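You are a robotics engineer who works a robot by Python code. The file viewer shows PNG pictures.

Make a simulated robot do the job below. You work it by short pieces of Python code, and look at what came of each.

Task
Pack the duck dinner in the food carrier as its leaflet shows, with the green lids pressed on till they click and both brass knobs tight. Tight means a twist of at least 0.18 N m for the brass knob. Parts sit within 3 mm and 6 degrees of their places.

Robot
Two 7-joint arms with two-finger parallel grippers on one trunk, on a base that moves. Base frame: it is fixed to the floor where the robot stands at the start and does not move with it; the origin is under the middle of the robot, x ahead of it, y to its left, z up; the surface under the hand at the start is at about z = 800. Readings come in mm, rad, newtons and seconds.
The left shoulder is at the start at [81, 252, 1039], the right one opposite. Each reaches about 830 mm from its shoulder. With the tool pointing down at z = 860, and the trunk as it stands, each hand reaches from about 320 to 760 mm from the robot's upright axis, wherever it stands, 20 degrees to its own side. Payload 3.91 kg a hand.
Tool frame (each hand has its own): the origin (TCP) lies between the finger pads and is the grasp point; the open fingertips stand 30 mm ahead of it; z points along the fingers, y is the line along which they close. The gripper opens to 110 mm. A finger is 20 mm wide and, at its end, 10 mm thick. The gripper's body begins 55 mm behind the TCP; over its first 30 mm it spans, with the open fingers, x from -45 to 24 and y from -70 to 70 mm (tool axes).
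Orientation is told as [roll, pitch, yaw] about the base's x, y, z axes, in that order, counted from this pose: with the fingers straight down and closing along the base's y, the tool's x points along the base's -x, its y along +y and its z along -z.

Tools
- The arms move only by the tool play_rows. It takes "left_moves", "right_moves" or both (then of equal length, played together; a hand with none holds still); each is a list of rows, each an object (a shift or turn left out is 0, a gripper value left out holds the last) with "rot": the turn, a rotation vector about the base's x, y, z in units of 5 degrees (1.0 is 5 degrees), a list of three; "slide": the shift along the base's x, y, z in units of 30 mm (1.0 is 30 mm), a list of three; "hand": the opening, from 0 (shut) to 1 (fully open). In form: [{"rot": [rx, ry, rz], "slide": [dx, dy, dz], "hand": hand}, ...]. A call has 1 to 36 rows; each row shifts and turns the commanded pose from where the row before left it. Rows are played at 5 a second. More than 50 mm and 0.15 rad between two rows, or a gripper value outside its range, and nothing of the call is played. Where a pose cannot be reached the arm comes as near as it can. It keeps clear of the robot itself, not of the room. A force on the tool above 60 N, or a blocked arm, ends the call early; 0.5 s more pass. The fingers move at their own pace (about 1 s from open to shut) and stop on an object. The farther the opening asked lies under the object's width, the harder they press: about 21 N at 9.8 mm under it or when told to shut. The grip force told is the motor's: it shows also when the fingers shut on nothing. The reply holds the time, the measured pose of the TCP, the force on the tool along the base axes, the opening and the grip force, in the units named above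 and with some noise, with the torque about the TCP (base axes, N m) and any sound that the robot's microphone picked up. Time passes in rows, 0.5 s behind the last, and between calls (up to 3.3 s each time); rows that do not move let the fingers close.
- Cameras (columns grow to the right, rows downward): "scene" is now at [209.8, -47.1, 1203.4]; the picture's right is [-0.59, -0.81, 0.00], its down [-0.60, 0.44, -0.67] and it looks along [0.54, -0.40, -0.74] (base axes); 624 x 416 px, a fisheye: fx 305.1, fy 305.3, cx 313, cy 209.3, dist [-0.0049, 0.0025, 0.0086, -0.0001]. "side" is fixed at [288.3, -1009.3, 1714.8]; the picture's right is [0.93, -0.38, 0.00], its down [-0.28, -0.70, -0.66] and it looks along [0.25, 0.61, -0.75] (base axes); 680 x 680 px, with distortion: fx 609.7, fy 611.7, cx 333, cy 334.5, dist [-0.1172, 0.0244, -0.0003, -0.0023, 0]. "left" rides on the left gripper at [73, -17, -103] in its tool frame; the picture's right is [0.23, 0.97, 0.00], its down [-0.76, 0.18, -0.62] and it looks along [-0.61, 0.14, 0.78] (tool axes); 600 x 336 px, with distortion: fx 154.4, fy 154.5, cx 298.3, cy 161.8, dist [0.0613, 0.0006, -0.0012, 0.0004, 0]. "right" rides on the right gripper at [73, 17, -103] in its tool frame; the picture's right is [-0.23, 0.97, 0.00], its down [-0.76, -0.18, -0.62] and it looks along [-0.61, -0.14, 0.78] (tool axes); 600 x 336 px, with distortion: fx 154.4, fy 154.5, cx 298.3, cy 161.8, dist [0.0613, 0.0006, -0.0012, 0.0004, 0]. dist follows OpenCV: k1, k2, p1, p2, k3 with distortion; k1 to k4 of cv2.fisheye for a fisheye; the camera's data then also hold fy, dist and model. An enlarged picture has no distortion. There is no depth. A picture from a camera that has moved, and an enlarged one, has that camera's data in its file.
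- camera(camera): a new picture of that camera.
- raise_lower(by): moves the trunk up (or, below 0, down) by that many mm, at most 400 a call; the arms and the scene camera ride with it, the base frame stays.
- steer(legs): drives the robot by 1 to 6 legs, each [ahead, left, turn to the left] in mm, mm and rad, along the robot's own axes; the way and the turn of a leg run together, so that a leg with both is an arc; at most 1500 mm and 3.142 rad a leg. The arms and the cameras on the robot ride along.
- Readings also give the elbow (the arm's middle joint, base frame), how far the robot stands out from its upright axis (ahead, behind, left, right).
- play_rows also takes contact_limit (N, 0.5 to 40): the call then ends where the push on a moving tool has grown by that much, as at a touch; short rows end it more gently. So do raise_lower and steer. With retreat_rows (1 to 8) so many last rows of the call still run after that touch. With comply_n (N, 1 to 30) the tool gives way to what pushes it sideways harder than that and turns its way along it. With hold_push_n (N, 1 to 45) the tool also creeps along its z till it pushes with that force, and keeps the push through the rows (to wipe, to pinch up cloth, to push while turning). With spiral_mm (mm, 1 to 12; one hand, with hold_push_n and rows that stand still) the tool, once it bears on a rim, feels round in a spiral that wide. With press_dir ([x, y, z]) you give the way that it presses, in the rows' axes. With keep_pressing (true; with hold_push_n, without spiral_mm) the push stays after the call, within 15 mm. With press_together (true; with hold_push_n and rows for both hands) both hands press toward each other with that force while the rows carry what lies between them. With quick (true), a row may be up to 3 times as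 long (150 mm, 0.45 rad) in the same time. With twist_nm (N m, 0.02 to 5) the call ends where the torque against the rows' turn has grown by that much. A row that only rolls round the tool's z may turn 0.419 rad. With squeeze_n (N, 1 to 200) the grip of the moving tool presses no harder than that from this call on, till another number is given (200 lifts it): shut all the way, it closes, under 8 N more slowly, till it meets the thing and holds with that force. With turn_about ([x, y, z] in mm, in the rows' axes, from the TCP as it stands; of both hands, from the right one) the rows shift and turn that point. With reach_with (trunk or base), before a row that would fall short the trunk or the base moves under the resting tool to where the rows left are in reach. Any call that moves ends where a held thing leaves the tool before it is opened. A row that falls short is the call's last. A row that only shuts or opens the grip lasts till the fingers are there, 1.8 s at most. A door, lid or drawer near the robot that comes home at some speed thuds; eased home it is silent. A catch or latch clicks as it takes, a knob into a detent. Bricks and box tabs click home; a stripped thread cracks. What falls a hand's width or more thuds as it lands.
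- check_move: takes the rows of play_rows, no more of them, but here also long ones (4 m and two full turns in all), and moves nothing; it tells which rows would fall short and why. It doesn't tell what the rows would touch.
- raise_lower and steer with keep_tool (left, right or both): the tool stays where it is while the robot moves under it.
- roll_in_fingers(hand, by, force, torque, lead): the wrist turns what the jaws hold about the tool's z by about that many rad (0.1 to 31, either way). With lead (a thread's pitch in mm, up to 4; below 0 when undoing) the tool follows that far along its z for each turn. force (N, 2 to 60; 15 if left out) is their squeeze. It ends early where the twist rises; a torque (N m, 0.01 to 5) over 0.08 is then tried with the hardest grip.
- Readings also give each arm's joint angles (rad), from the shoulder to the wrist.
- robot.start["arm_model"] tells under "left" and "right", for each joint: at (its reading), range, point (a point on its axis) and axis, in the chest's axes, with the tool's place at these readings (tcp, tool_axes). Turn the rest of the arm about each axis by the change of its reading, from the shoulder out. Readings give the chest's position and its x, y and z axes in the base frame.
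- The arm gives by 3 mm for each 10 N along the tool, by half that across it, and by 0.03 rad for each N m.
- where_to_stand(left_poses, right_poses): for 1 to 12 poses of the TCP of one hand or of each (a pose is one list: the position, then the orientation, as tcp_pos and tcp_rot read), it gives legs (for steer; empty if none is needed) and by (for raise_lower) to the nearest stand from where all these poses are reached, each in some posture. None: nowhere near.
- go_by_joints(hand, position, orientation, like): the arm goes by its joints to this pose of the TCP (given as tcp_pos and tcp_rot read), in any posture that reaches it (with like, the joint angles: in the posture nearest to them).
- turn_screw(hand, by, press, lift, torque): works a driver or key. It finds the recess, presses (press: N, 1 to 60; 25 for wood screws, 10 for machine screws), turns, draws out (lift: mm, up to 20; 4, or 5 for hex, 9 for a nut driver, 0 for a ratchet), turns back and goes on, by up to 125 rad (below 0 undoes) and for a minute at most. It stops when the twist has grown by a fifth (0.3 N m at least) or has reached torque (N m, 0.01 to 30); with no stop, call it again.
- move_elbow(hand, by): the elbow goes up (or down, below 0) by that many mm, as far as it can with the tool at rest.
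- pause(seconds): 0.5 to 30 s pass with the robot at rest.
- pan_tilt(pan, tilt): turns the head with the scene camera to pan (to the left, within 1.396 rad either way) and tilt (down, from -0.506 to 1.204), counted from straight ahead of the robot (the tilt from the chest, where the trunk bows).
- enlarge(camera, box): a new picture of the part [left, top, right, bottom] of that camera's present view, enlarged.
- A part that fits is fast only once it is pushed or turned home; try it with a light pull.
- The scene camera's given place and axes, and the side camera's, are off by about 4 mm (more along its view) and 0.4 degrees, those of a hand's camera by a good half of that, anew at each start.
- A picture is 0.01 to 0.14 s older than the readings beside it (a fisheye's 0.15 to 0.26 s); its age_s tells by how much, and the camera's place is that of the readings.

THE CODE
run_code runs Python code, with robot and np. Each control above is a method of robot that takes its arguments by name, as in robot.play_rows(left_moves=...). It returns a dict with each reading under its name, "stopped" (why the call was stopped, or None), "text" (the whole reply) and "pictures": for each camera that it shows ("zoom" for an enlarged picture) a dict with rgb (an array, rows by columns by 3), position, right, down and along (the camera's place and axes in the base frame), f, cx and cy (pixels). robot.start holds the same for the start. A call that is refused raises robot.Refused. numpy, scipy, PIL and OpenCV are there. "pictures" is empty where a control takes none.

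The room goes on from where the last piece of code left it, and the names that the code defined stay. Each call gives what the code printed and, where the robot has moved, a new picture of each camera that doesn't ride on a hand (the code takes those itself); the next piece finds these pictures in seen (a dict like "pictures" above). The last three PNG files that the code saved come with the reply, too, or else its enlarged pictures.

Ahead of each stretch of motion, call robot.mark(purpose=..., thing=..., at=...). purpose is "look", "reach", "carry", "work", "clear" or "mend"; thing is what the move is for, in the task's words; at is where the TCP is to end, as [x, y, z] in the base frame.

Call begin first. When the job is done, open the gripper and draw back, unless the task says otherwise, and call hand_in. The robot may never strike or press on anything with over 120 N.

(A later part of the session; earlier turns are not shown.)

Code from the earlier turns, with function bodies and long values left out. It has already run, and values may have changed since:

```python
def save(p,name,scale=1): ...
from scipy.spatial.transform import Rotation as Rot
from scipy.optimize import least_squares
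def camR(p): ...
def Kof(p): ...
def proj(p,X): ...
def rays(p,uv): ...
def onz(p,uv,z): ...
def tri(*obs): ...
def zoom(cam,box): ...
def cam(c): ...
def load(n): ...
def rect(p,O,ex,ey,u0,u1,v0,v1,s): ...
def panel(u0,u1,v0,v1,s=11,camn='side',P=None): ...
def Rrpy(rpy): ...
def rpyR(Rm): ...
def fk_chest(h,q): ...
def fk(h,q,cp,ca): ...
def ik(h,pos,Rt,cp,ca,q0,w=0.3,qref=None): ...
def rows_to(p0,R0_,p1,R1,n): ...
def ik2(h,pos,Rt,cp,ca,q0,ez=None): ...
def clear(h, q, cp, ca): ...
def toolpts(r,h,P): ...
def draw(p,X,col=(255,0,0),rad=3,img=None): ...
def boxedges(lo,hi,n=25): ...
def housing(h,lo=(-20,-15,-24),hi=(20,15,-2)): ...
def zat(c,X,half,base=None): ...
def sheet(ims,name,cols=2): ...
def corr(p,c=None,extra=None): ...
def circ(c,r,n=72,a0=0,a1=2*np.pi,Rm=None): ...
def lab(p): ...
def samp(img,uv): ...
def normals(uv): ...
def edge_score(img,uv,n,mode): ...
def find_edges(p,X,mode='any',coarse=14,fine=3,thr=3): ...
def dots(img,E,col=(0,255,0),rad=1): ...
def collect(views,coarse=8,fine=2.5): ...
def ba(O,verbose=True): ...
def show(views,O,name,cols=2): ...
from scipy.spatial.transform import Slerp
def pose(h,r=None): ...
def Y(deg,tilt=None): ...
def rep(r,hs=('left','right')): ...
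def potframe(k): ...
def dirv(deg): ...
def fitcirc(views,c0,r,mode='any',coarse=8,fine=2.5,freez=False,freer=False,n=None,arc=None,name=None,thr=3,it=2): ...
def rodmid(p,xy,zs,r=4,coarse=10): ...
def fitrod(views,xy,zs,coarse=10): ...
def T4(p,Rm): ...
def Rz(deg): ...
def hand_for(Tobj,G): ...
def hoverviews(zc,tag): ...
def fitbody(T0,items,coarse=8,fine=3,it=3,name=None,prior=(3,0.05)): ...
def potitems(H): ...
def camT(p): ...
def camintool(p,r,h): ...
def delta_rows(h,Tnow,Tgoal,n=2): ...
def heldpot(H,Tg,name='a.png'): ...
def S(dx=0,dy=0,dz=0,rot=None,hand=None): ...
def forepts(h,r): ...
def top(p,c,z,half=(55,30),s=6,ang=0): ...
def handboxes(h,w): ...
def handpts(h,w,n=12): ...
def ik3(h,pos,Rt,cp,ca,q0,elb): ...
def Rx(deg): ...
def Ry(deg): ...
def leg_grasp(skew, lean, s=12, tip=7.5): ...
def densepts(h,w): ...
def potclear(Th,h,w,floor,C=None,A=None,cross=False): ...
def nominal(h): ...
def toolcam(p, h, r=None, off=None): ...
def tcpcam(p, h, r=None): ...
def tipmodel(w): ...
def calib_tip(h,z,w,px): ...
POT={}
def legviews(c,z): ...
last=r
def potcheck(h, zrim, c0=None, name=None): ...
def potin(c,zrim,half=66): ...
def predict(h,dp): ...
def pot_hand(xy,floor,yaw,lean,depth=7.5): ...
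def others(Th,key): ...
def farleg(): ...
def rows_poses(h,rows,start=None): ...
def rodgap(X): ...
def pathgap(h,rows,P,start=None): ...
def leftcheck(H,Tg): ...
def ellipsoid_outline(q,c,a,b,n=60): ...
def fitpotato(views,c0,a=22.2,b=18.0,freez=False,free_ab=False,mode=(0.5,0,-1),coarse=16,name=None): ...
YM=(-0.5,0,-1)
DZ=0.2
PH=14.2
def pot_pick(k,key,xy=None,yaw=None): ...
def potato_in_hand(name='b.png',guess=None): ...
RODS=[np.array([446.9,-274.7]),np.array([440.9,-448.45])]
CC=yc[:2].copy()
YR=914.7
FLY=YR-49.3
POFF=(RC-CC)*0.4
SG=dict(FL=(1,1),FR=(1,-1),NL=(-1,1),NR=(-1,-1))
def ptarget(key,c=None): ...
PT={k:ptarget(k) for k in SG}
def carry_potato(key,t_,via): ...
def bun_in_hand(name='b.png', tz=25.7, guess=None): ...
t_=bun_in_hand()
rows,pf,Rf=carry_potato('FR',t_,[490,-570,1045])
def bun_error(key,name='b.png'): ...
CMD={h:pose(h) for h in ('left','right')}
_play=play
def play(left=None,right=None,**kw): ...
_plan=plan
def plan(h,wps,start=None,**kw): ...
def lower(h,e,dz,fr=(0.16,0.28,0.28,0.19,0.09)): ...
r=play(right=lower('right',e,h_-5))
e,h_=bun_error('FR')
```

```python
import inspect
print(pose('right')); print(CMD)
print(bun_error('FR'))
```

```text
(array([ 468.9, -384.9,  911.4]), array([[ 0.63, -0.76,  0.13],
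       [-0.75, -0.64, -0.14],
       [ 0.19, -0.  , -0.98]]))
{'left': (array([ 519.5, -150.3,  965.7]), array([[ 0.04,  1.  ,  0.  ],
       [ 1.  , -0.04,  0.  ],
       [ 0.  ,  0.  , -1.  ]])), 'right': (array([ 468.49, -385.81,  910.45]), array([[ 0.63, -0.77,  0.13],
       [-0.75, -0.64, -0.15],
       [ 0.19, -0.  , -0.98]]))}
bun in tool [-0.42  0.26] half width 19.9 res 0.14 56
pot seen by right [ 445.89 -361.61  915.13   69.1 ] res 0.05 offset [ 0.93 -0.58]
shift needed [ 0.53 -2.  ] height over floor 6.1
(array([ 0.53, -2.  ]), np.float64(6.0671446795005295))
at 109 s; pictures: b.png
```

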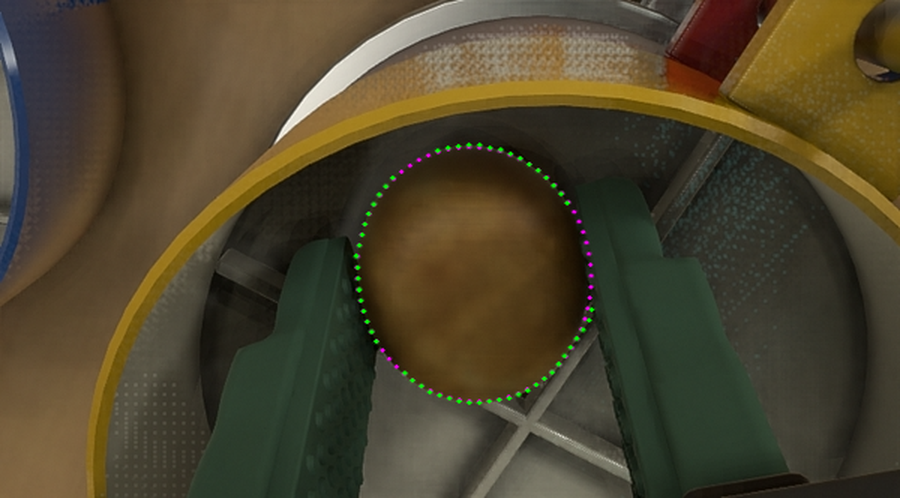

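```python
robot.mark(purpose='carry',thing='bun',at=[469.3,-386.8,905.5])
r=play(right=lower('right',np.array([0.4,-1.6]),5.6,fr=(0.25,0.35,0.27,0.13)),contact_limit=2.8)
rep(r)
print(bun_error('FR'))
```

```text
t=110.1 stopped=stopped in row 4 (right hand): the force on the tool changed by as much as was asked; the commanded pose now lies on the row's line, as far along as the tool got
 right: pos [468.5, -386.7, 907.5] rpy° [ -0.11  11.06 130.12] F [0.8, -0.8, 0.8] M [0.0, -0.02, -0.01] w 37.8 g 2.2 elbow [414.0, -641.8, 1212.1] q [2.018, 0.405, -1.991, 1.972, 1.367, -1.332, -0.665]
 right joints allow a turn about the tool's z of: [3.84, -2.269]
 stopped in row 4 (right hand): the force on the tool changed by as much as was asked; the commanded pose now lies on the row's line, as far along as the tool got
t=110.1 stopped=stopped in row 4 (right hand): the force on the tool changed by as much as was asked; the commanded pose now lies on the row's line, as far along as the tool got
 left: pos [519.5, -150.3, 966.0] rpy° [  0.06   0.11 -92.48] F [0.5, 0.2, 0.5] M [-0.03, 0.01, 0.02] w 27.1 g 0.0 elbow [389.1, 128.2, 1190.0] q [1.927, 0.585, -1.693, 1.815, 1.541, -1.454, -0.384]
 right: pos [468.5, -386.7, 907.5] rpy° [ -0.11  11.06 130.12] F [0.8, -0.8, 0.8] M [0.0, -0.02, -0.01] w 37.8 g 2.2 elbow [414.0, -641.8, 1212.1] q [2.018, 0.405, -1.991, 1.972, 1.367, -1.332, -0.665]
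 right joints allow a turn about the tool's z of: [3.84, -2.269]
 stopped in row 4 (right hand): the force on the tool changed by as much as was asked; the commanded pose now lies on the row's line, as far along as the tool got
bun in tool [-0.36  0.15] half width 19.8 res 0.12 56
pot seen by right [ 445.37 -361.9   915.61   69.1 ] res 0.03 offset [ 0.41 -0.87]
shift needed [ 0.3 -0.5] height over floor 1.7
(array([ 0.3, -0.5]), np.float64(1.6993557798989514))
at 110 s; pictures: scene, side, b.png
```

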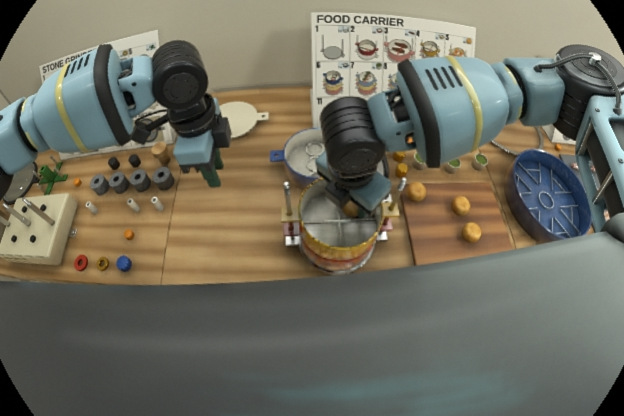

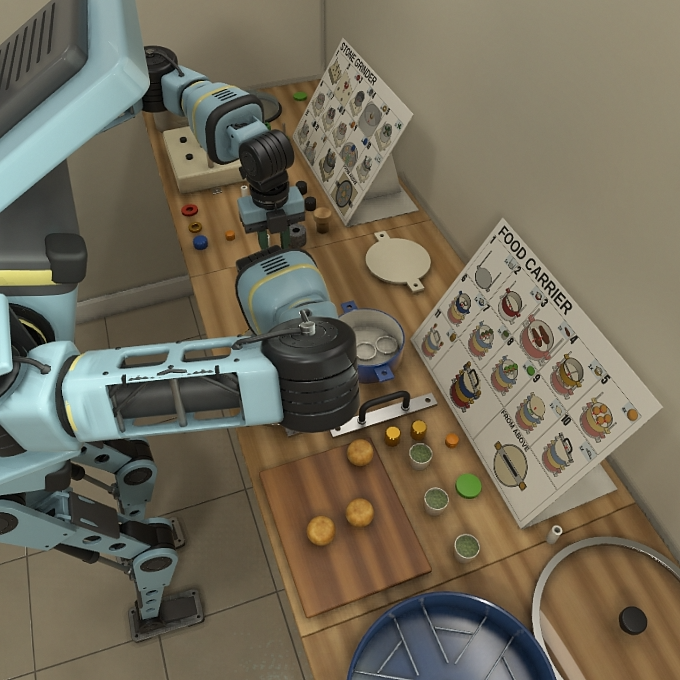

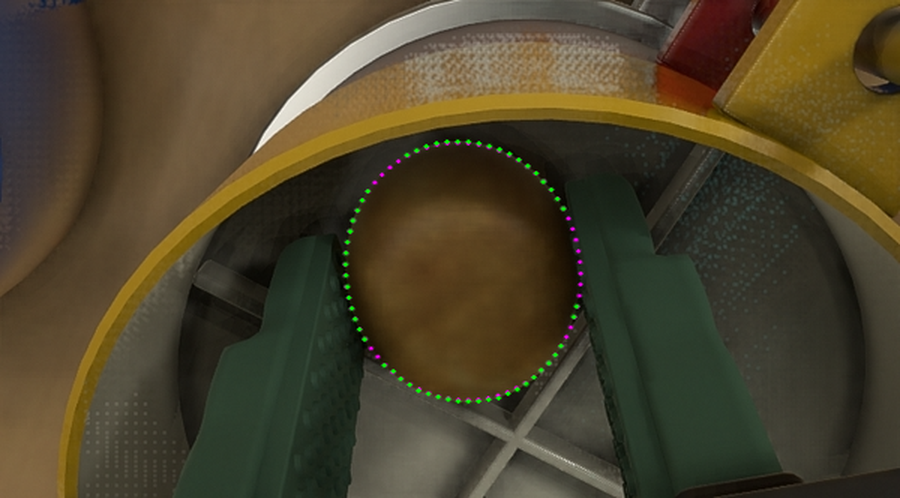

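```python
robot.mark(purpose='clear',thing='bun',at=[468.5,-386.7,965])
r=play(right=[S(dz=-0.5,hand=48/110),S(),S()])
print(last['right_width'])
z1=cam('right'); 
r=play(right=[S(dz=6),S(dz=14),S(dz=20),S(dz=20)])
rep(r)
z2=cam('right')
p,Rm=pose('right')
save(zat('right',np.r_[CC,885],95,z2),'a.png')
```

```text
t=111.2 stopped=None
 right: pos [468.6, -386.7, 907.6] rpy° [ -0.11  11.06 130.12] F [0.4, -0.8, 0.5] M [0.0, -0.01, -0.02] w 47.5 g 0.0 elbow [412.4, -641.8, 1209.8] q [2.018, 0.405, -1.991, 1.974, 1.367, -1.333, -0.665]
 left_mean force: [0.13, 0.11, -0.3]
 right_mean force: [-0.11, 0.47, 0.07]
 right joints allow a turn about the tool's z of: [3.84, -2.269]
47.5
t=112.4 stopped=None
 right: pos [469.0, -386.5, 965.4] rpy° [ -0.11  11.06 130.12] F [0.4, -0.2, 1.1] M [0.02, 0.02, -0.02] w 47.6 g 0.0 elbow [407.5, -650.5, 1240.5] q [2.112, 0.44, -1.904, 2.014, 1.487, -1.415, -0.702]
 right joints allow a turn about the tool's z of: [3.665, -2.269]
t=112.4 stopped=None
 left: pos [519.5, -150.3, 966.0] rpy° [  0.06   0.11 -92.48] F [0.6, -0.1, -0.4] M [0.0, -0.03, -0.03] w 27.1 g 0.0 elbow [389.1, 128.2, 1190.0] q [1.927, 0.585, -1.693, 1.815, 1.541, -1.454, -0.384]
 right: pos [469.0, -386.5, 965.4] rpy° [ -0.11  11.06 130.12] F [0.4, -0.2, 1.1] M [0.02, 0.02, -0.02] w 47.6 g 0.0 elbow [407.5, -650.5, 1240.5] q [2.112, 0.44, -1.904, 2.014, 1.487, -1.415, -0.702]
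 right joints allow a turn about the tool's z of: [3.665, -2.269]
at 112 s; pictures: scene, side, a.png
```

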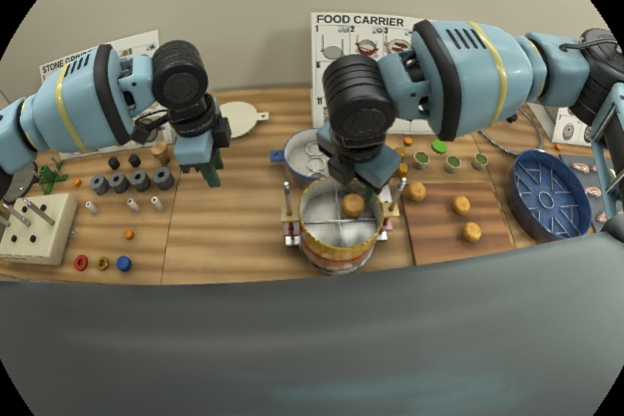

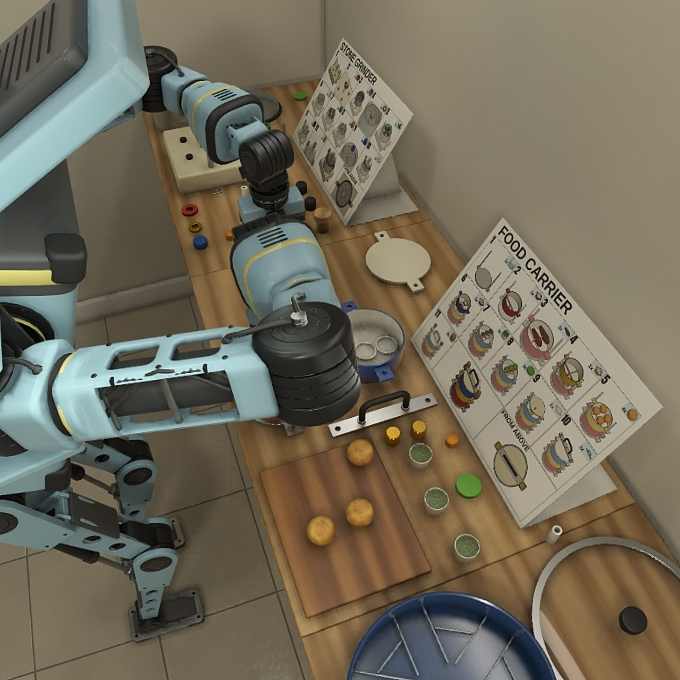

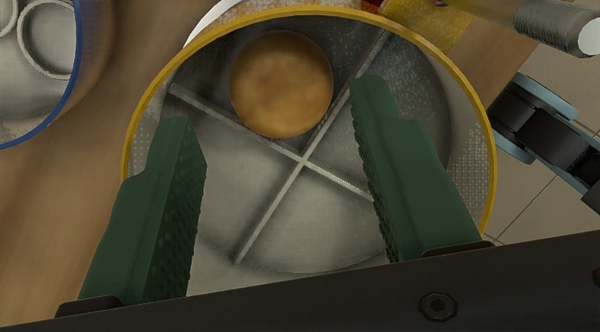

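```python
print(PH,POFF,SG,PT,POT)
def bun_seat(key,name='b.png'):
    pc=potcheck('right',YR); Rg=cam('right'); tgt=ptarget(key,pc[:2]); zc=pc[2]-49.3+PH
    z=tcpcam(zat('right',np.r_[tgt,zc],45,Rg),'right')
    x=fitpotato([z],np.r_[tgt,zc],21.8,21.0,mode=YM,coarse=10,name=name)
    print(key,'seat',x[:3],'off',x[:2]-tgt,'res',fitpotato.med); return x[:2]-tgt
try: bun_seat('FR')
except Exception as ex: print('ERR',ex)
for k in (1,2,3):
    vs=[zat(c,np.r_[POT[k][:2],824.2],45,cam(c)) for c in ('scene','side')]
    x=fitpotato(vs,np.r_[POT[k][:2],824.2],21.8,21.0,mode=YM); print(k,x[:3],fitpotato.med)
```

```text
14.2 [-0.42 -0.22] {'FL': (1, 1), 'FR': (1, -1), 'NL': (-1, 1), 'NR': (-1, -1)} {'FL': array([ 473.18, -334.52]), 'FR': array([ 471.26, -389.88]), 'NL': array([ 417.81, -332.61]), 'NR': array([ 415.9 , -387.97])} {1: array([ 524.49, -547.01,  824.06,   21.8 ,   20.88]), 2: array([ 480.69, -644.78,  824.27,   21.78,   20.5 ]), 3: array([ 414.24, -649.11,  824.25,   21.76,   21.04]), 4: array([ 514.02, -719.5 ,  824.36,   21.9 ,   19.78])}
pot seen by right [ 444.69 -361.49  913.33   69.1 ] res 0.07 offset [-0.27 -0.47]
FR seat [ 470.63 -389.4   878.23] off [-0.37  0.95] res 0.1740711114351419
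1 [ 524.77 -547.02  824.2 ] 0.14931359264417207
2 [ 480.95 -644.72  824.2 ] 0.1535796323726765
3 [ 414.83 -648.99  824.2 ] 0.17907153197372266
at 112 s; pictures: b.png
```

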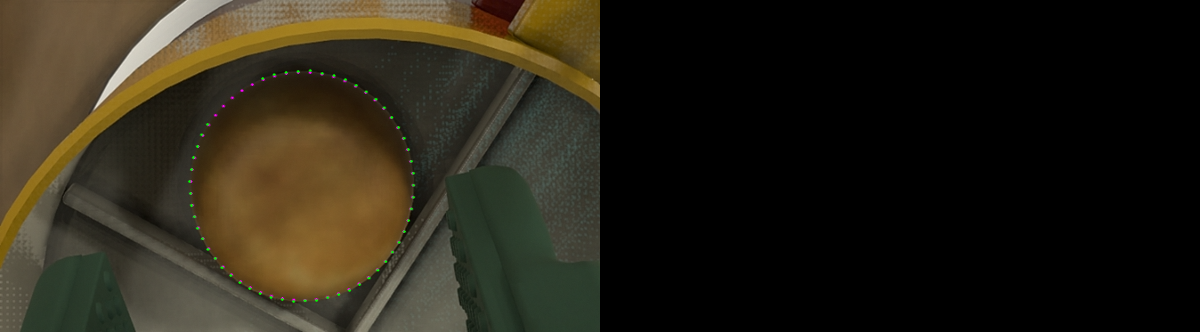

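```python
def to_bun(k,key,via):
    Tg=pot_pick(k,key); p,Rm=CMD['right']; Rg_=Tg[:3,:3]; pre=Tg[:3,3]-60*Rg_[:,2]
    sl=Slerp([0,1],Rot.from_matrix([Rm,Rg_]))
    rows=plan('right',[([p[0],p[1]-4,1052],Rm,0.5),(via,sl(0.6).as_matrix(),0.5),(pre+[0,0,50],Rg_,0.5),(pre,Rg_,0.5)],v=40,w=0.13,blend=22)
    P=np.vstack(list(densepts('right',55).values()))
    print(Tg[:3,3],len(rows),robot.check_move(right_moves=rows)['text'],pathgap('right',rows,P,CMD['right']))
    return rows,Tg
rows,Tg=to_bun(1,'NL',[530,-520,1052])
```

```text
[ 527.66 -550.78  849.73] 12 every row is in reach [ 21.  20.  20.  24.  24.  44.  73.  97. 110. 113. 110. 110.]
at 112 s; pictures: scene, side
```

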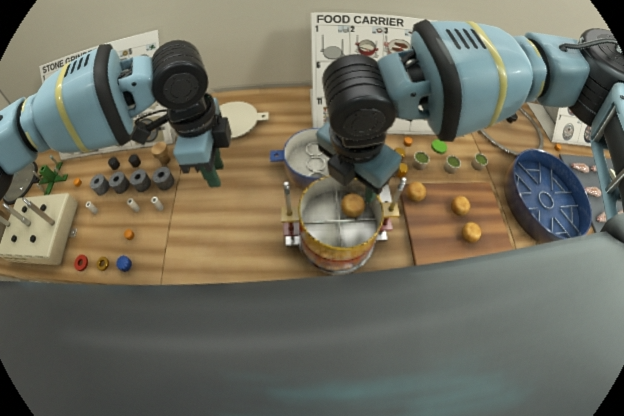

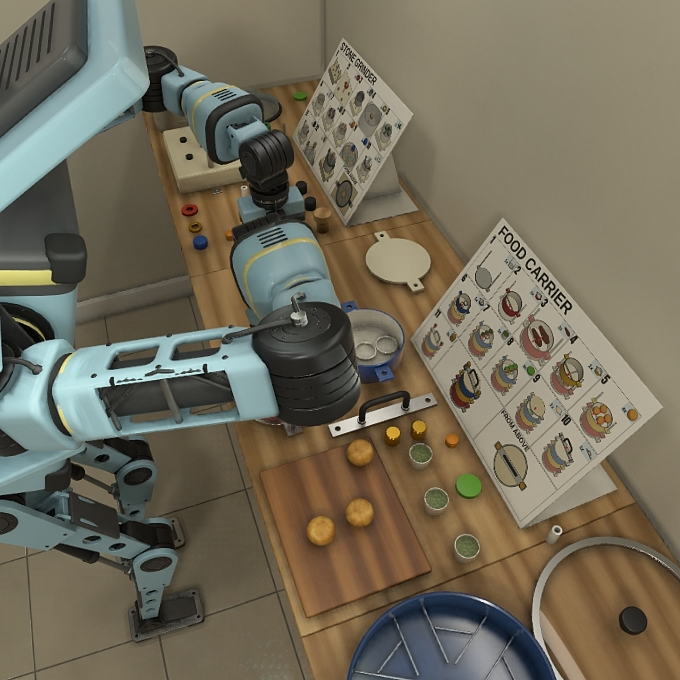

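```python
robot.mark(purpose='reach',thing='bun',at=Tg[:3,3].round(1).tolist())
r=play(right=rows); rep(r)
def bun_pre(k,key):
    Rg=cam('right'); z=tcpcam(zat('right',np.r_[POT[k][:2],824.2],50,Rg),'right')
    x=fitpotato([z],np.r_[POT[k][:2],824.2+DZ],21.8,21.0,mode=YM,name='b.png'); print('hand sees bun',x[:3],'vs',POT[k][:2],fitpotato.med)
    return x
x=bun_pre(1,'NL')
```

```text
t=115.2 stopped=None
 right: pos [535.0, -559.3, 910.8] rpy° [  0.17 -10.89 130.  ] F [0.4, -0.2, 0.7] M [-0.01, 0.01, 0.01] w 55.0 g 0.1 elbow [332.2, -773.0, 1186.3] q [1.932, 0.881, -1.871, 1.669, 1.744, -1.267, -1.534]
 right joints allow a turn about the tool's z of: [4.712, -1.396]
t=115.2 stopped=None
 left: pos [519.6, -150.5, 966.4] rpy° [  0.06   0.11 -92.48] F [0.5, -0.5, -0.1] M [-0.01, -0.01, -0.04] w 27.1 g 0.1 elbow [389.1, 128.2, 1190.0] q [1.929, 0.585, -1.693, 1.817, 1.541, -1.454, -0.384]
 right: pos [535.0, -559.3, 910.8] rpy° [  0.17 -10.89 130.  ] F [0.4, -0.2, 0.7] M [-0.01, 0.01, 0.01] w 55.0 g 0.1 elbow [332.2, -773.0, 1186.3] q [1.932, 0.881, -1.871, 1.669, 1.744, -1.267, -1.534]
 right joints allow a turn about the tool's z of: [4.712, -1.396]
hand sees bun [ 524.92 -547.3   824.4 ] vs [ 524.49 -547.01] 0.1508063085368559
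at 115 s; pictures: scene, side, b.png
```

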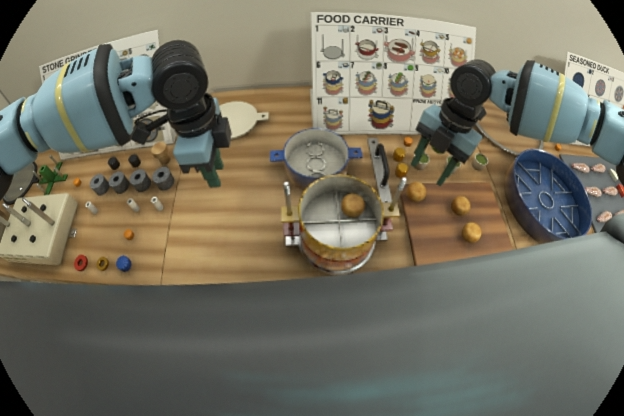

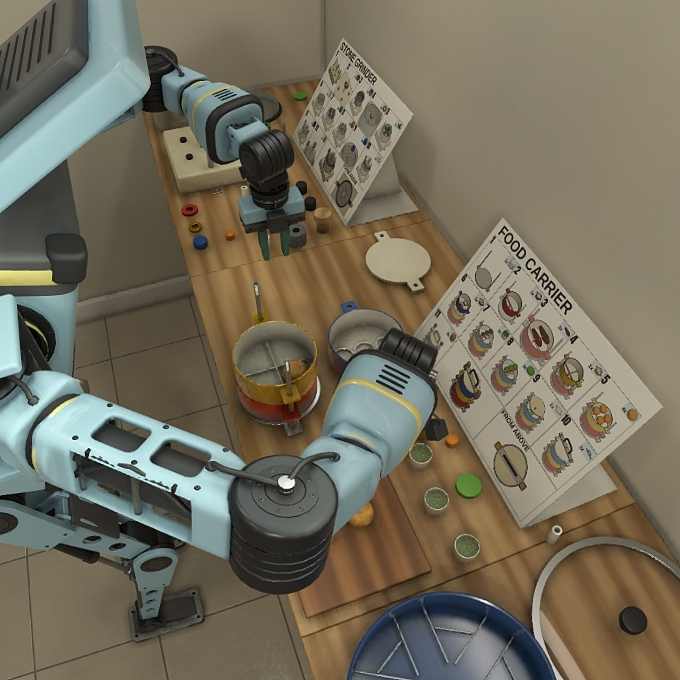

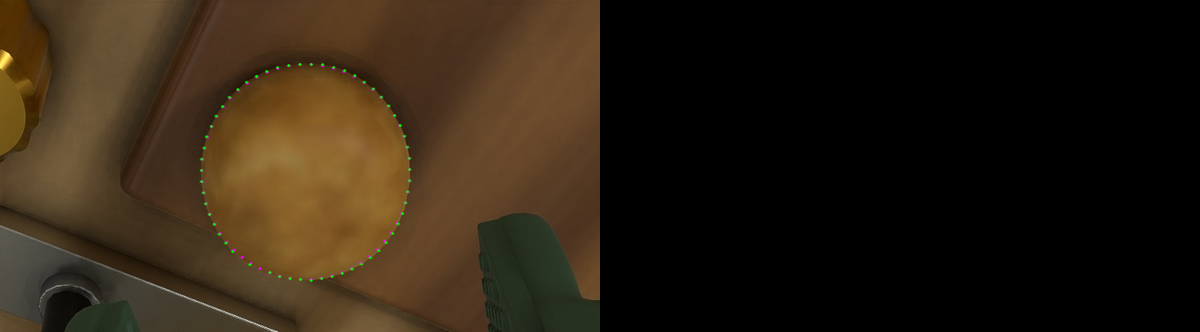

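```python
def grip_bun(k,key,x):
    Tg=pot_pick(k,key,xy=x[:2])
    r=play(right=plan('right',[(Tg[:3,3]+[0,0,0.3],Tg[:3,:3])],v=25))
    if r['stopped']: rep(r); return False
    r=play(right=[S(hand=36.8/110),S()],squeeze_n=4)
    print('target',Tg[:3,3],'at',pose('right')[0]); return True
grip_bun(1,'NL',x)
t_=bun_in_hand()
rows,pf,Rf=carry_potato('NL',t_,[520,-530,1060])
```

```text
t=116.4 stopped=None
 right: pos [529.1, -549.2, 850.1] rpy° [  0.17 -10.89 130.  ] F [0.6, 0.3, -0.4] M [-0.04, -0.02, 0.0] w 55.0 g 0.1 elbow [339.7, -763.7, 1156.2] q [1.81, 0.838, -1.885, 1.628, 1.669, -1.162, -1.524]
 right joints allow a turn about the tool's z of: [4.538, -1.396]
t=118.4 stopped=None
 right: pos [529.1, -549.3, 850.0] rpy° [  0.29 -10.77 129.66] F [0.4, 0.3, -0.1] M [0.05, -0.02, 0.0] w 37.7 g 1.1 elbow [339.0, -761.5, 1159.7] q [1.81, 0.838, -1.885, 1.628, 1.667, -1.162, -1.518]
 left_mean force: [0.13, -0.1, -0.22]
 right_mean force: [-0.16, -0.02, -0.13]
 right joints allow a turn about the tool's z of: [4.538, -1.396]
target [ 528.08 -551.07  849.73] at [ 529.1 -549.3  850. ]
bun in tool [ 0.78 -0.12] half width 19.8 res 0.25 61
[ 420.37 -335.85  905.18] 16 every row is in reach [98. 97. 95. 95. 90. 88. 67. 38. 26. 22. 25. 48. 35. 26. 24. 24.] {'fingers_rod': np.float64(23.6), 'wall': np.float64(5.5), 'low': np.float64(8.4), 'over_div': np.float64(1.4), 'body_rod': np.float64(13.9), 'cam_rod': np.float64(16.2), 'ring_rod': np.float64(39.0)}
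at 118 s; pictures: scene, side, b.png
```

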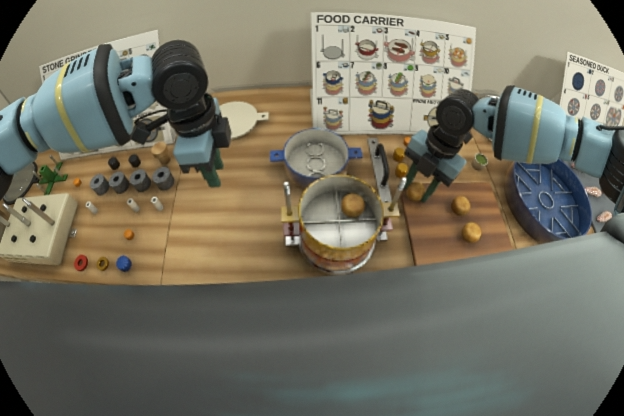

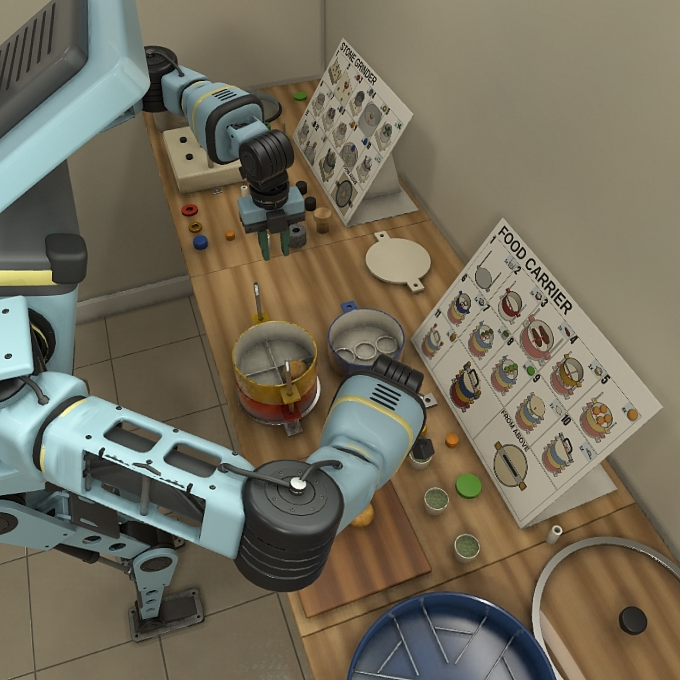

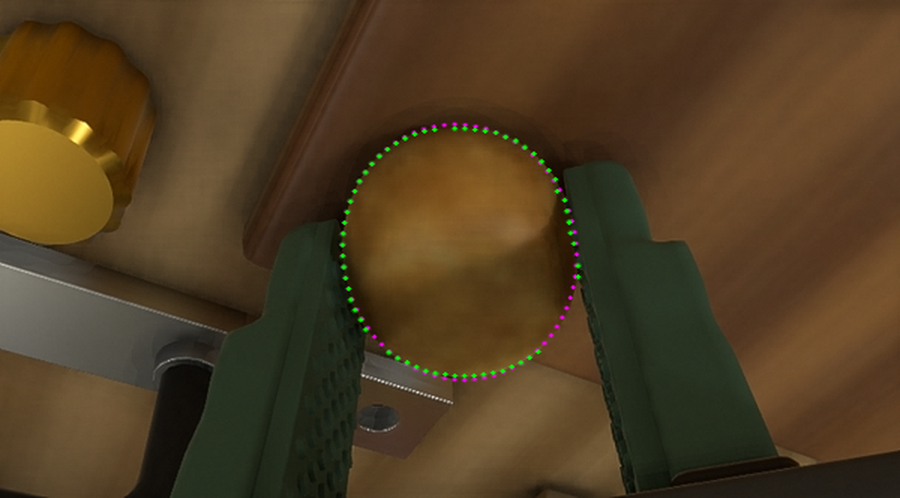

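```python
robot.mark(purpose='carry',thing='bun',at=pf.round(1).tolist())
r=play(right=rows); rep(r)
print(bun_error('NL'))
print(predict('right',[0,0,-58]))
```

```text
t=122.1 stopped=None
 right: pos [419.9, -335.3, 961.8] rpy° [  0.17 -11.06 129.72] F [0.1, -0.3, -0.6] M [0.01, 0.01, 0.02] w 37.8 g 1.2 elbow [404.6, -659.5, 1225.9] q [2.053, 0.468, -1.855, 2.026, 1.714, -1.175, -0.766]
 right joints allow a turn about the tool's z of: [4.363, -2.094]
t=122.1 stopped=None
 left: pos [519.5, -150.4, 965.9] rpy° [  0.06   0.11 -92.48] F [-0.3, -0.6, -0.6] M [-0.02, -0.01, 0.04] w 27.1 g 0.0 elbow [389.7, 125.5, 1191.4] q [1.929, 0.585, -1.693, 1.817, 1.541, -1.454, -0.384]
 right: pos [419.9, -335.3, 961.8] rpy° [  0.17 -11.06 129.72] F [0.1, -0.3, -0.6] M [0.01, 0.01, 0.02] w 37.8 g 1.2 elbow [404.6, -659.5, 1225.9] q [2.053, 0.468, -1.855, 2.026, 1.714, -1.175, -0.766]
 right joints allow a turn about the tool's z of: [4.363, -2.094]
bun in tool [ 0.35 -0.62] half width 19.4 res 0.08 29
pot seen by right [ 444.82 -361.38  915.39   69.1 ] res 0.04 offset [-0.14 -0.35]
shift needed [ 0.27 -1.53] height over floor 56.2
(array([ 0.27, -1.53]), np.float64(56.2182034345027))
predicted elbow [ 411. -652. 1193.] {'fore': 41, 'body': -4, 'cam': 5, 'wrist': 65}
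None
at 122 s; pictures: scene, side, b.png
```

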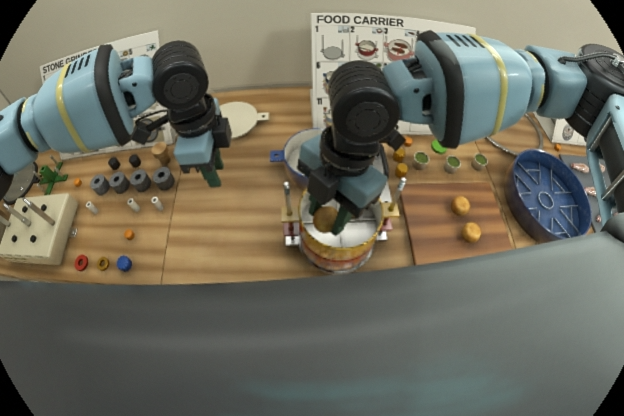

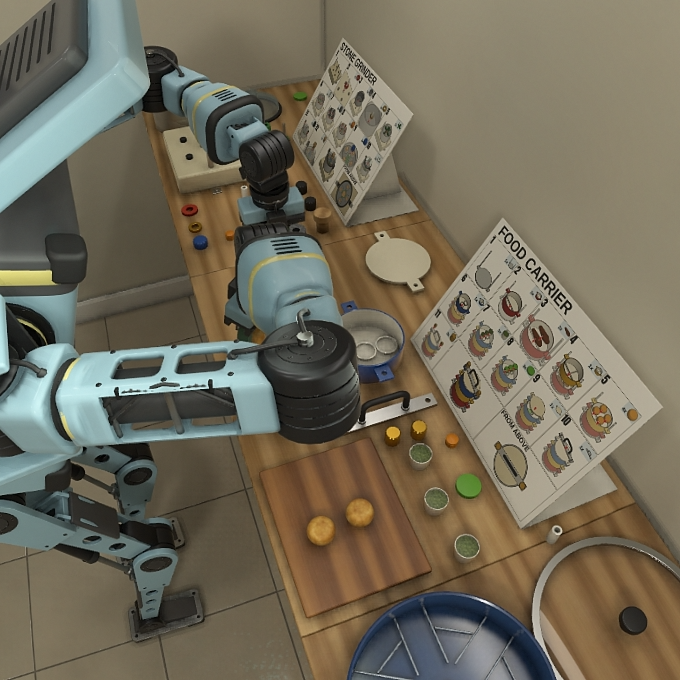

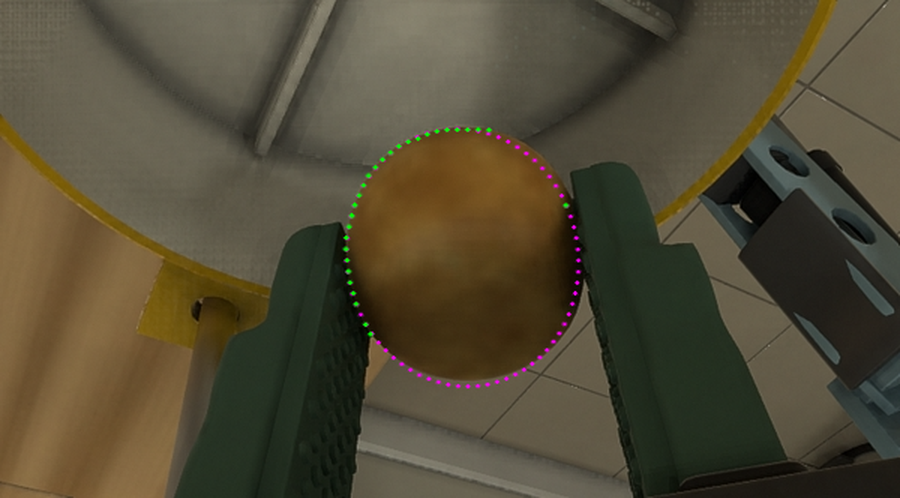

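```python
for r_ in RODS:
    for z_ in (960,980,996):
        print(r_,z_,((np.r_[r_,z_]-pf)@Rf).round(1))
p,Rm=pose('right')
v1=zat('scene',p-Rm[:,2]*50,130,cam('scene')); v2=zat('left',p-Rm[:,2]*50,130,cam('left'))
P=np.vstack(list(densepts('right',38).values()))[::7]@Rm.T+p
sheet([v1['rgb'],v2['rgb']],'a.png')
```

```text
[ 446.9 -274.7] 960 [-39.7 -59.6 -48.1]
[ 446.9 -274.7] 980 [-43.5 -59.6 -67.8]
[ 446.9 -274.7] 996 [-46.6 -59.6 -83.5]
[ 440.9  -448.45] 960 [ 87.2  56.6 -72.8]
[ 440.9  -448.45] 980 [ 83.3  56.6 -92.4]
[ 440.9  -448.45] 996 [  80.3   56.6 -108.1]
at 122 s; pictures: a.png
```

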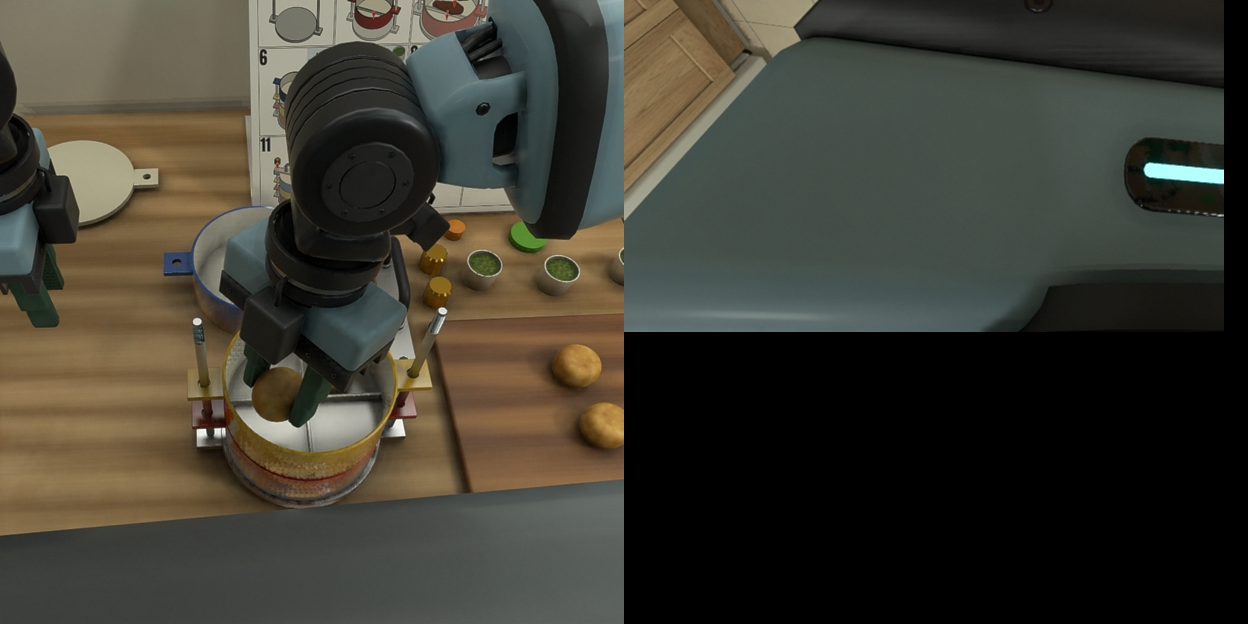

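```python
r=play(right=lower('right',np.array([0.0,-1.0]),50),contact_limit=6)
print(bun_error('NL'))
```

```text
t=124.5 stopped=None
 right: pos [420.7, -336.3, 914.3] rpy° [  0.17 -11.06 129.72] F [0.1, 0.3, -0.6] M [0.02, -0.01, -0.03] w 37.8 g 1.4 elbow [410.4, -654.7, 1198.2] q [1.96, 0.452, -1.908, 1.988, 1.609, -1.121, -0.768]
 right joints allow a turn about the tool's z of: [4.189, -2.094]
bun in tool [0.68 0.03] half width 20.0 res 0.15 56
pot seen by right [ 444.15 -361.71  916.     69.1 ] res 0.09 offset [-0.81 -0.68]
shift needed [-0.9 -0.2] height over floor 8.0
(array([-0.9, -0.2]), np.float64(8.049415662748515))
at 124 s; pictures: scene, side, b.png
```

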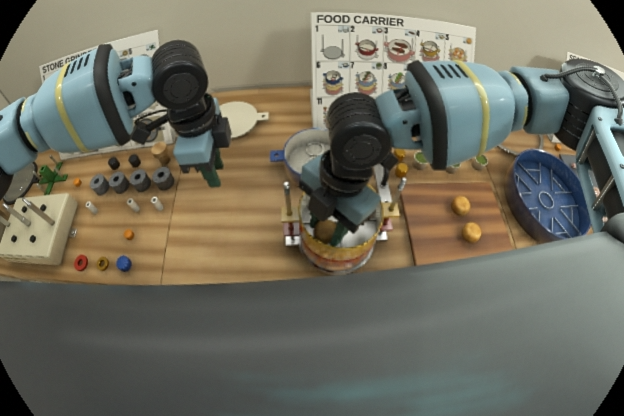

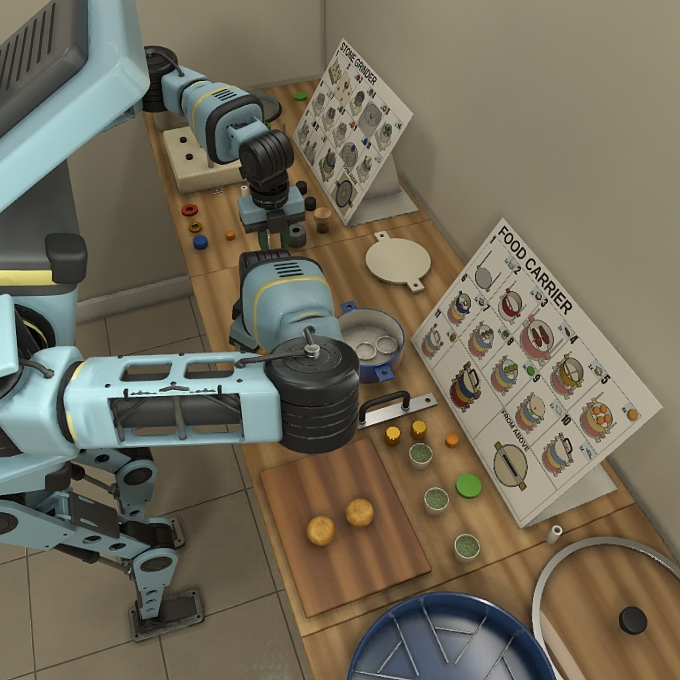

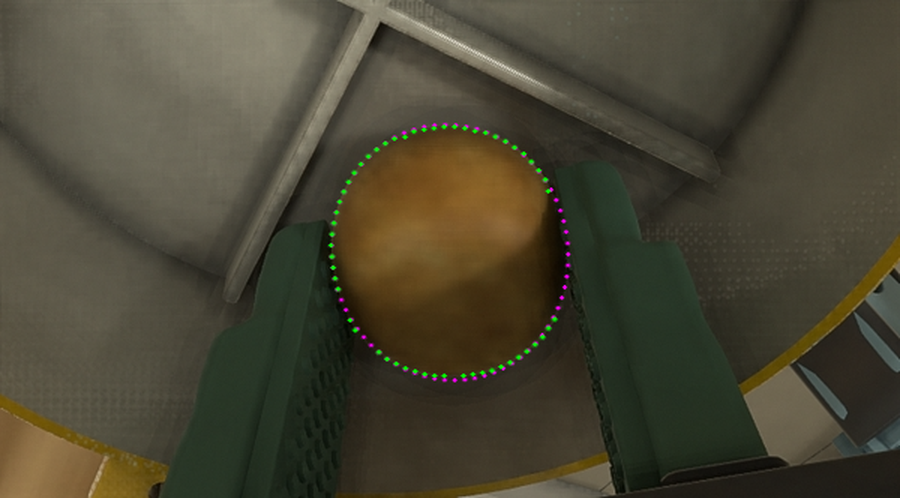

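```python
r=play(right=lower('right',np.array([-0.6,-0.1]),7.6,fr=(0.28,0.35,0.24,0.13)),contact_limit=3.2)
e,h_=bun_error('NL')
```

```text
t=125.6 stopped=None
 right: pos [420.6, -336.8, 905.5] rpy° [  0.11 -11.29 129.6 ] F [-0.5, 0.0, 0.3] M [0.02, 0.02, 0.01] w 37.8 g 2.1 elbow [409.8, -652.8, 1189.3] q [1.944, 0.449, -1.915, 1.984, 1.593, -1.114, -0.764]
 right joints allow a turn about the tool's z of: [4.014, -2.094]
bun in tool [0.66 0.03] half width 20.0 res 0.12 55
pot seen by right [ 445.16 -362.25  914.56   69.1 ] res 0.04 offset [ 0.2  -1.22]
shift needed [ 0.26 -0.35] height over floor 0.7
at 126 s; pictures: scene, side, b.png
```

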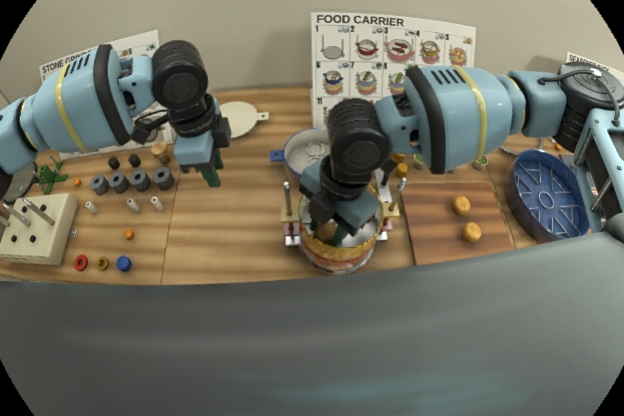

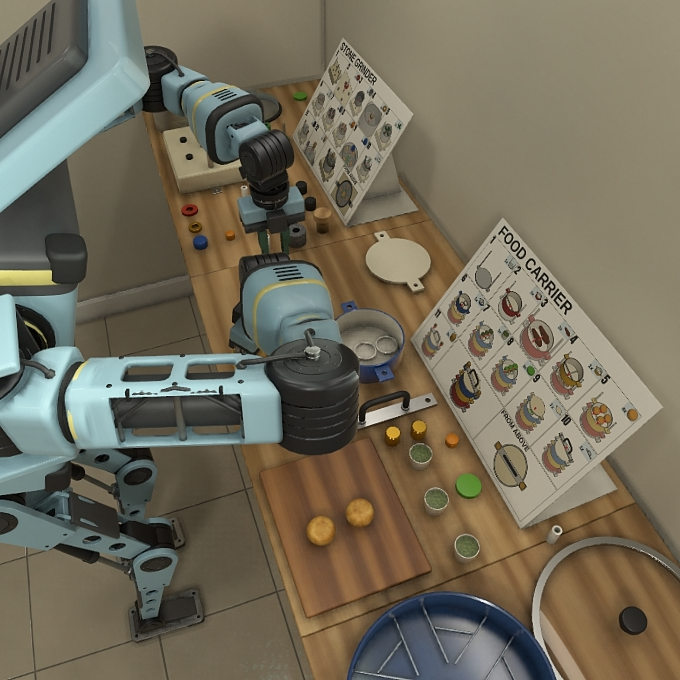

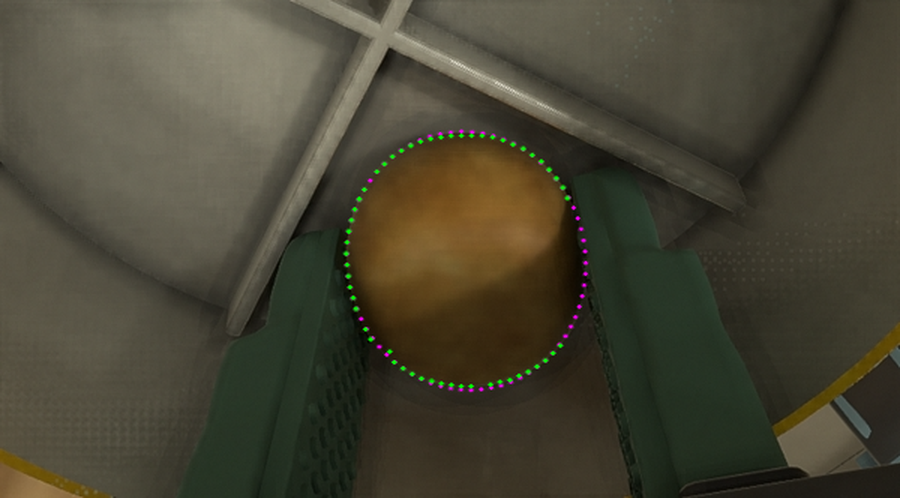

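```python
def to_bun(k,key,via):
    Tg=pot_pick(k,key); p,Rm=CMD['right']; Rg_=Tg[:3,:3]; pre=Tg[:3,3]-60*Rg_[:,2]
    sl=Slerp([0,1],Rot.from_matrix([Rm,Rg_]))
    rows=plan('right',[(p+[0,0,50],Rm,48/110),([p[0],p[1],1058],Rm,0.5),(via,sl(0.4).as_matrix(),0.5),(pre+[0,0,60],Rg_,0.5),(pre,Rg_,0.5)],v=40,w=0.13,blend=22,hand0=48/110)
    P=np.vstack(list(densepts('right',55).values()))
    print(Tg[:3,3],len(rows),robot.check_move(right_moves=rows)['text'],pathgap('right',rows,P,CMD['right']))
    return rows,Tg
robot.mark(purpose='clear',thing='bun',at=[420.6,-336.8,1058])
r=play(right=[S(hand=48/110),S()])
rows,Tg=to_bun(2,'FL',[470,-500,1062])
```

```text
t=126.6 stopped=None
 right: pos [420.3, -335.4, 907.7] rpy° [  0.11 -11.17 129.77] F [0.2, -1.0, 3.0] M [-0.05, 0.03, -0.02] w 47.8 g 0.1 elbow [410.3, -653.7, 1190.0] q [1.946, 0.45, -1.913, 1.986, 1.593, -1.114, -0.764]
 left_mean force: [-0.25, -0.04, -0.03]
 right_mean force: [-0.58, -0.66, 2.17]
 right joints allow a turn about the tool's z of: [4.014, -2.094]
[ 477.21 -648.26  849.73] 19 every row is in reach [ 14.  14.  22.  23.  29.  53.  39.  32.  35.  43.  56.  68.  83. 101. 119. 138. 150. 155. 155.]
at 127 s; pictures: scene, side
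```

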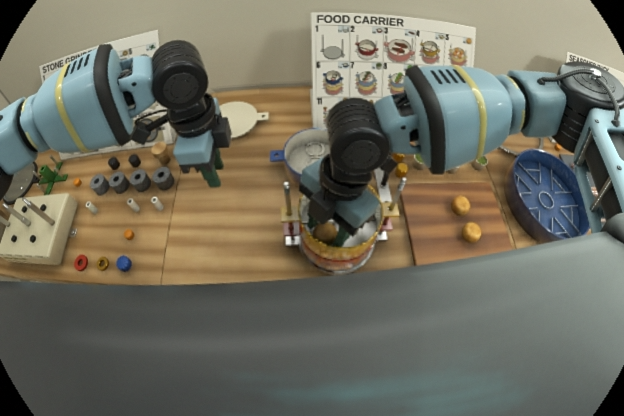

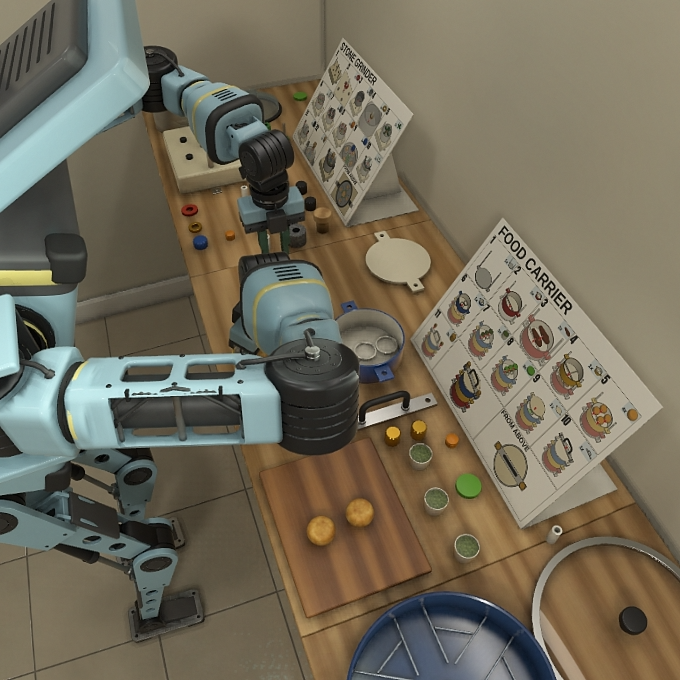

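```python
bun_seat('NL','a.png')
robot.mark(purpose='reach',thing='bun',at=Tg[:3,3].round(1).tolist())
r=play(right=rows)
x=bun_pre(2,'FL')
def seats(keys,name='c.png',zrim=None):
    vs={c:cam(c) for c in ('scene','side')}
    pc=fitcirc([zat(c,[*CC,YR],100,vs[c]) for c in vs],[*CC,YR],69.1,'chroma_out',coarse=8); print('pot',pc,fitcirc.med)
    out=[]
    for key in keys:
        tgt=ptarget(key,pc[:2]); z=zat('scene',np.r_[tgt,FLY+PH],45,vs['scene'])
        x=fitpotato([z],np.r_[tgt,FLY+PH],21.8,21.0,mode=YM,coarse=8); print(key,x[:2]-tgt,round(fitpotato.med,2))
    z=zat('scene',[*CC,890],95,vs['scene']); q=corr(z); im=q
    for key in keys: 
        im=dict(q,rgb=np.array(draw(im,ellipsoid_outline(q,np.r_[ptarget(key,pc[:2]),FLY+PH],21.8,21.0),(0,255,0),0.8)['rgb'])) if False else im
    save(z,name)
seats(['FR','NL'])
```

```text
pot seen by right [ 445.4  -360.31  915.75   69.1 ] res 0.06 offset [0.44 0.72]
NL seat [ 417.61 -331.91  880.65] off [-0.64 -0.02] res 0.08716681651151027
t=130.9 stopped=None
 right: pos [470.9, -657.7, 907.0] rpy° [  0.   -11.4   44.75] F [-0.5, -0.1, -0.3] M [0.02, 0.02, -0.02] w 54.9 g 0.1 elbow [206.0, -850.3, 1193.8] q [2.066, 1.323, -2.049, 2.025, 1.464, -1.051, -0.073]
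 right joints allow a turn about the tool's z of: [2.967, -2.793]
hand sees bun [ 480.4  -645.16  824.4 ] vs [ 480.69 -644.78] 0.07982977415696421
pot [ 444.83 -361.07  914.7    69.1 ] 0.1311050773891509
FR [-0.19  1.14] 0.24
NL [-0.73  0.1 ] 0.13
at 131 s; pictures: scene, side, a.png, b.png, c.png
```

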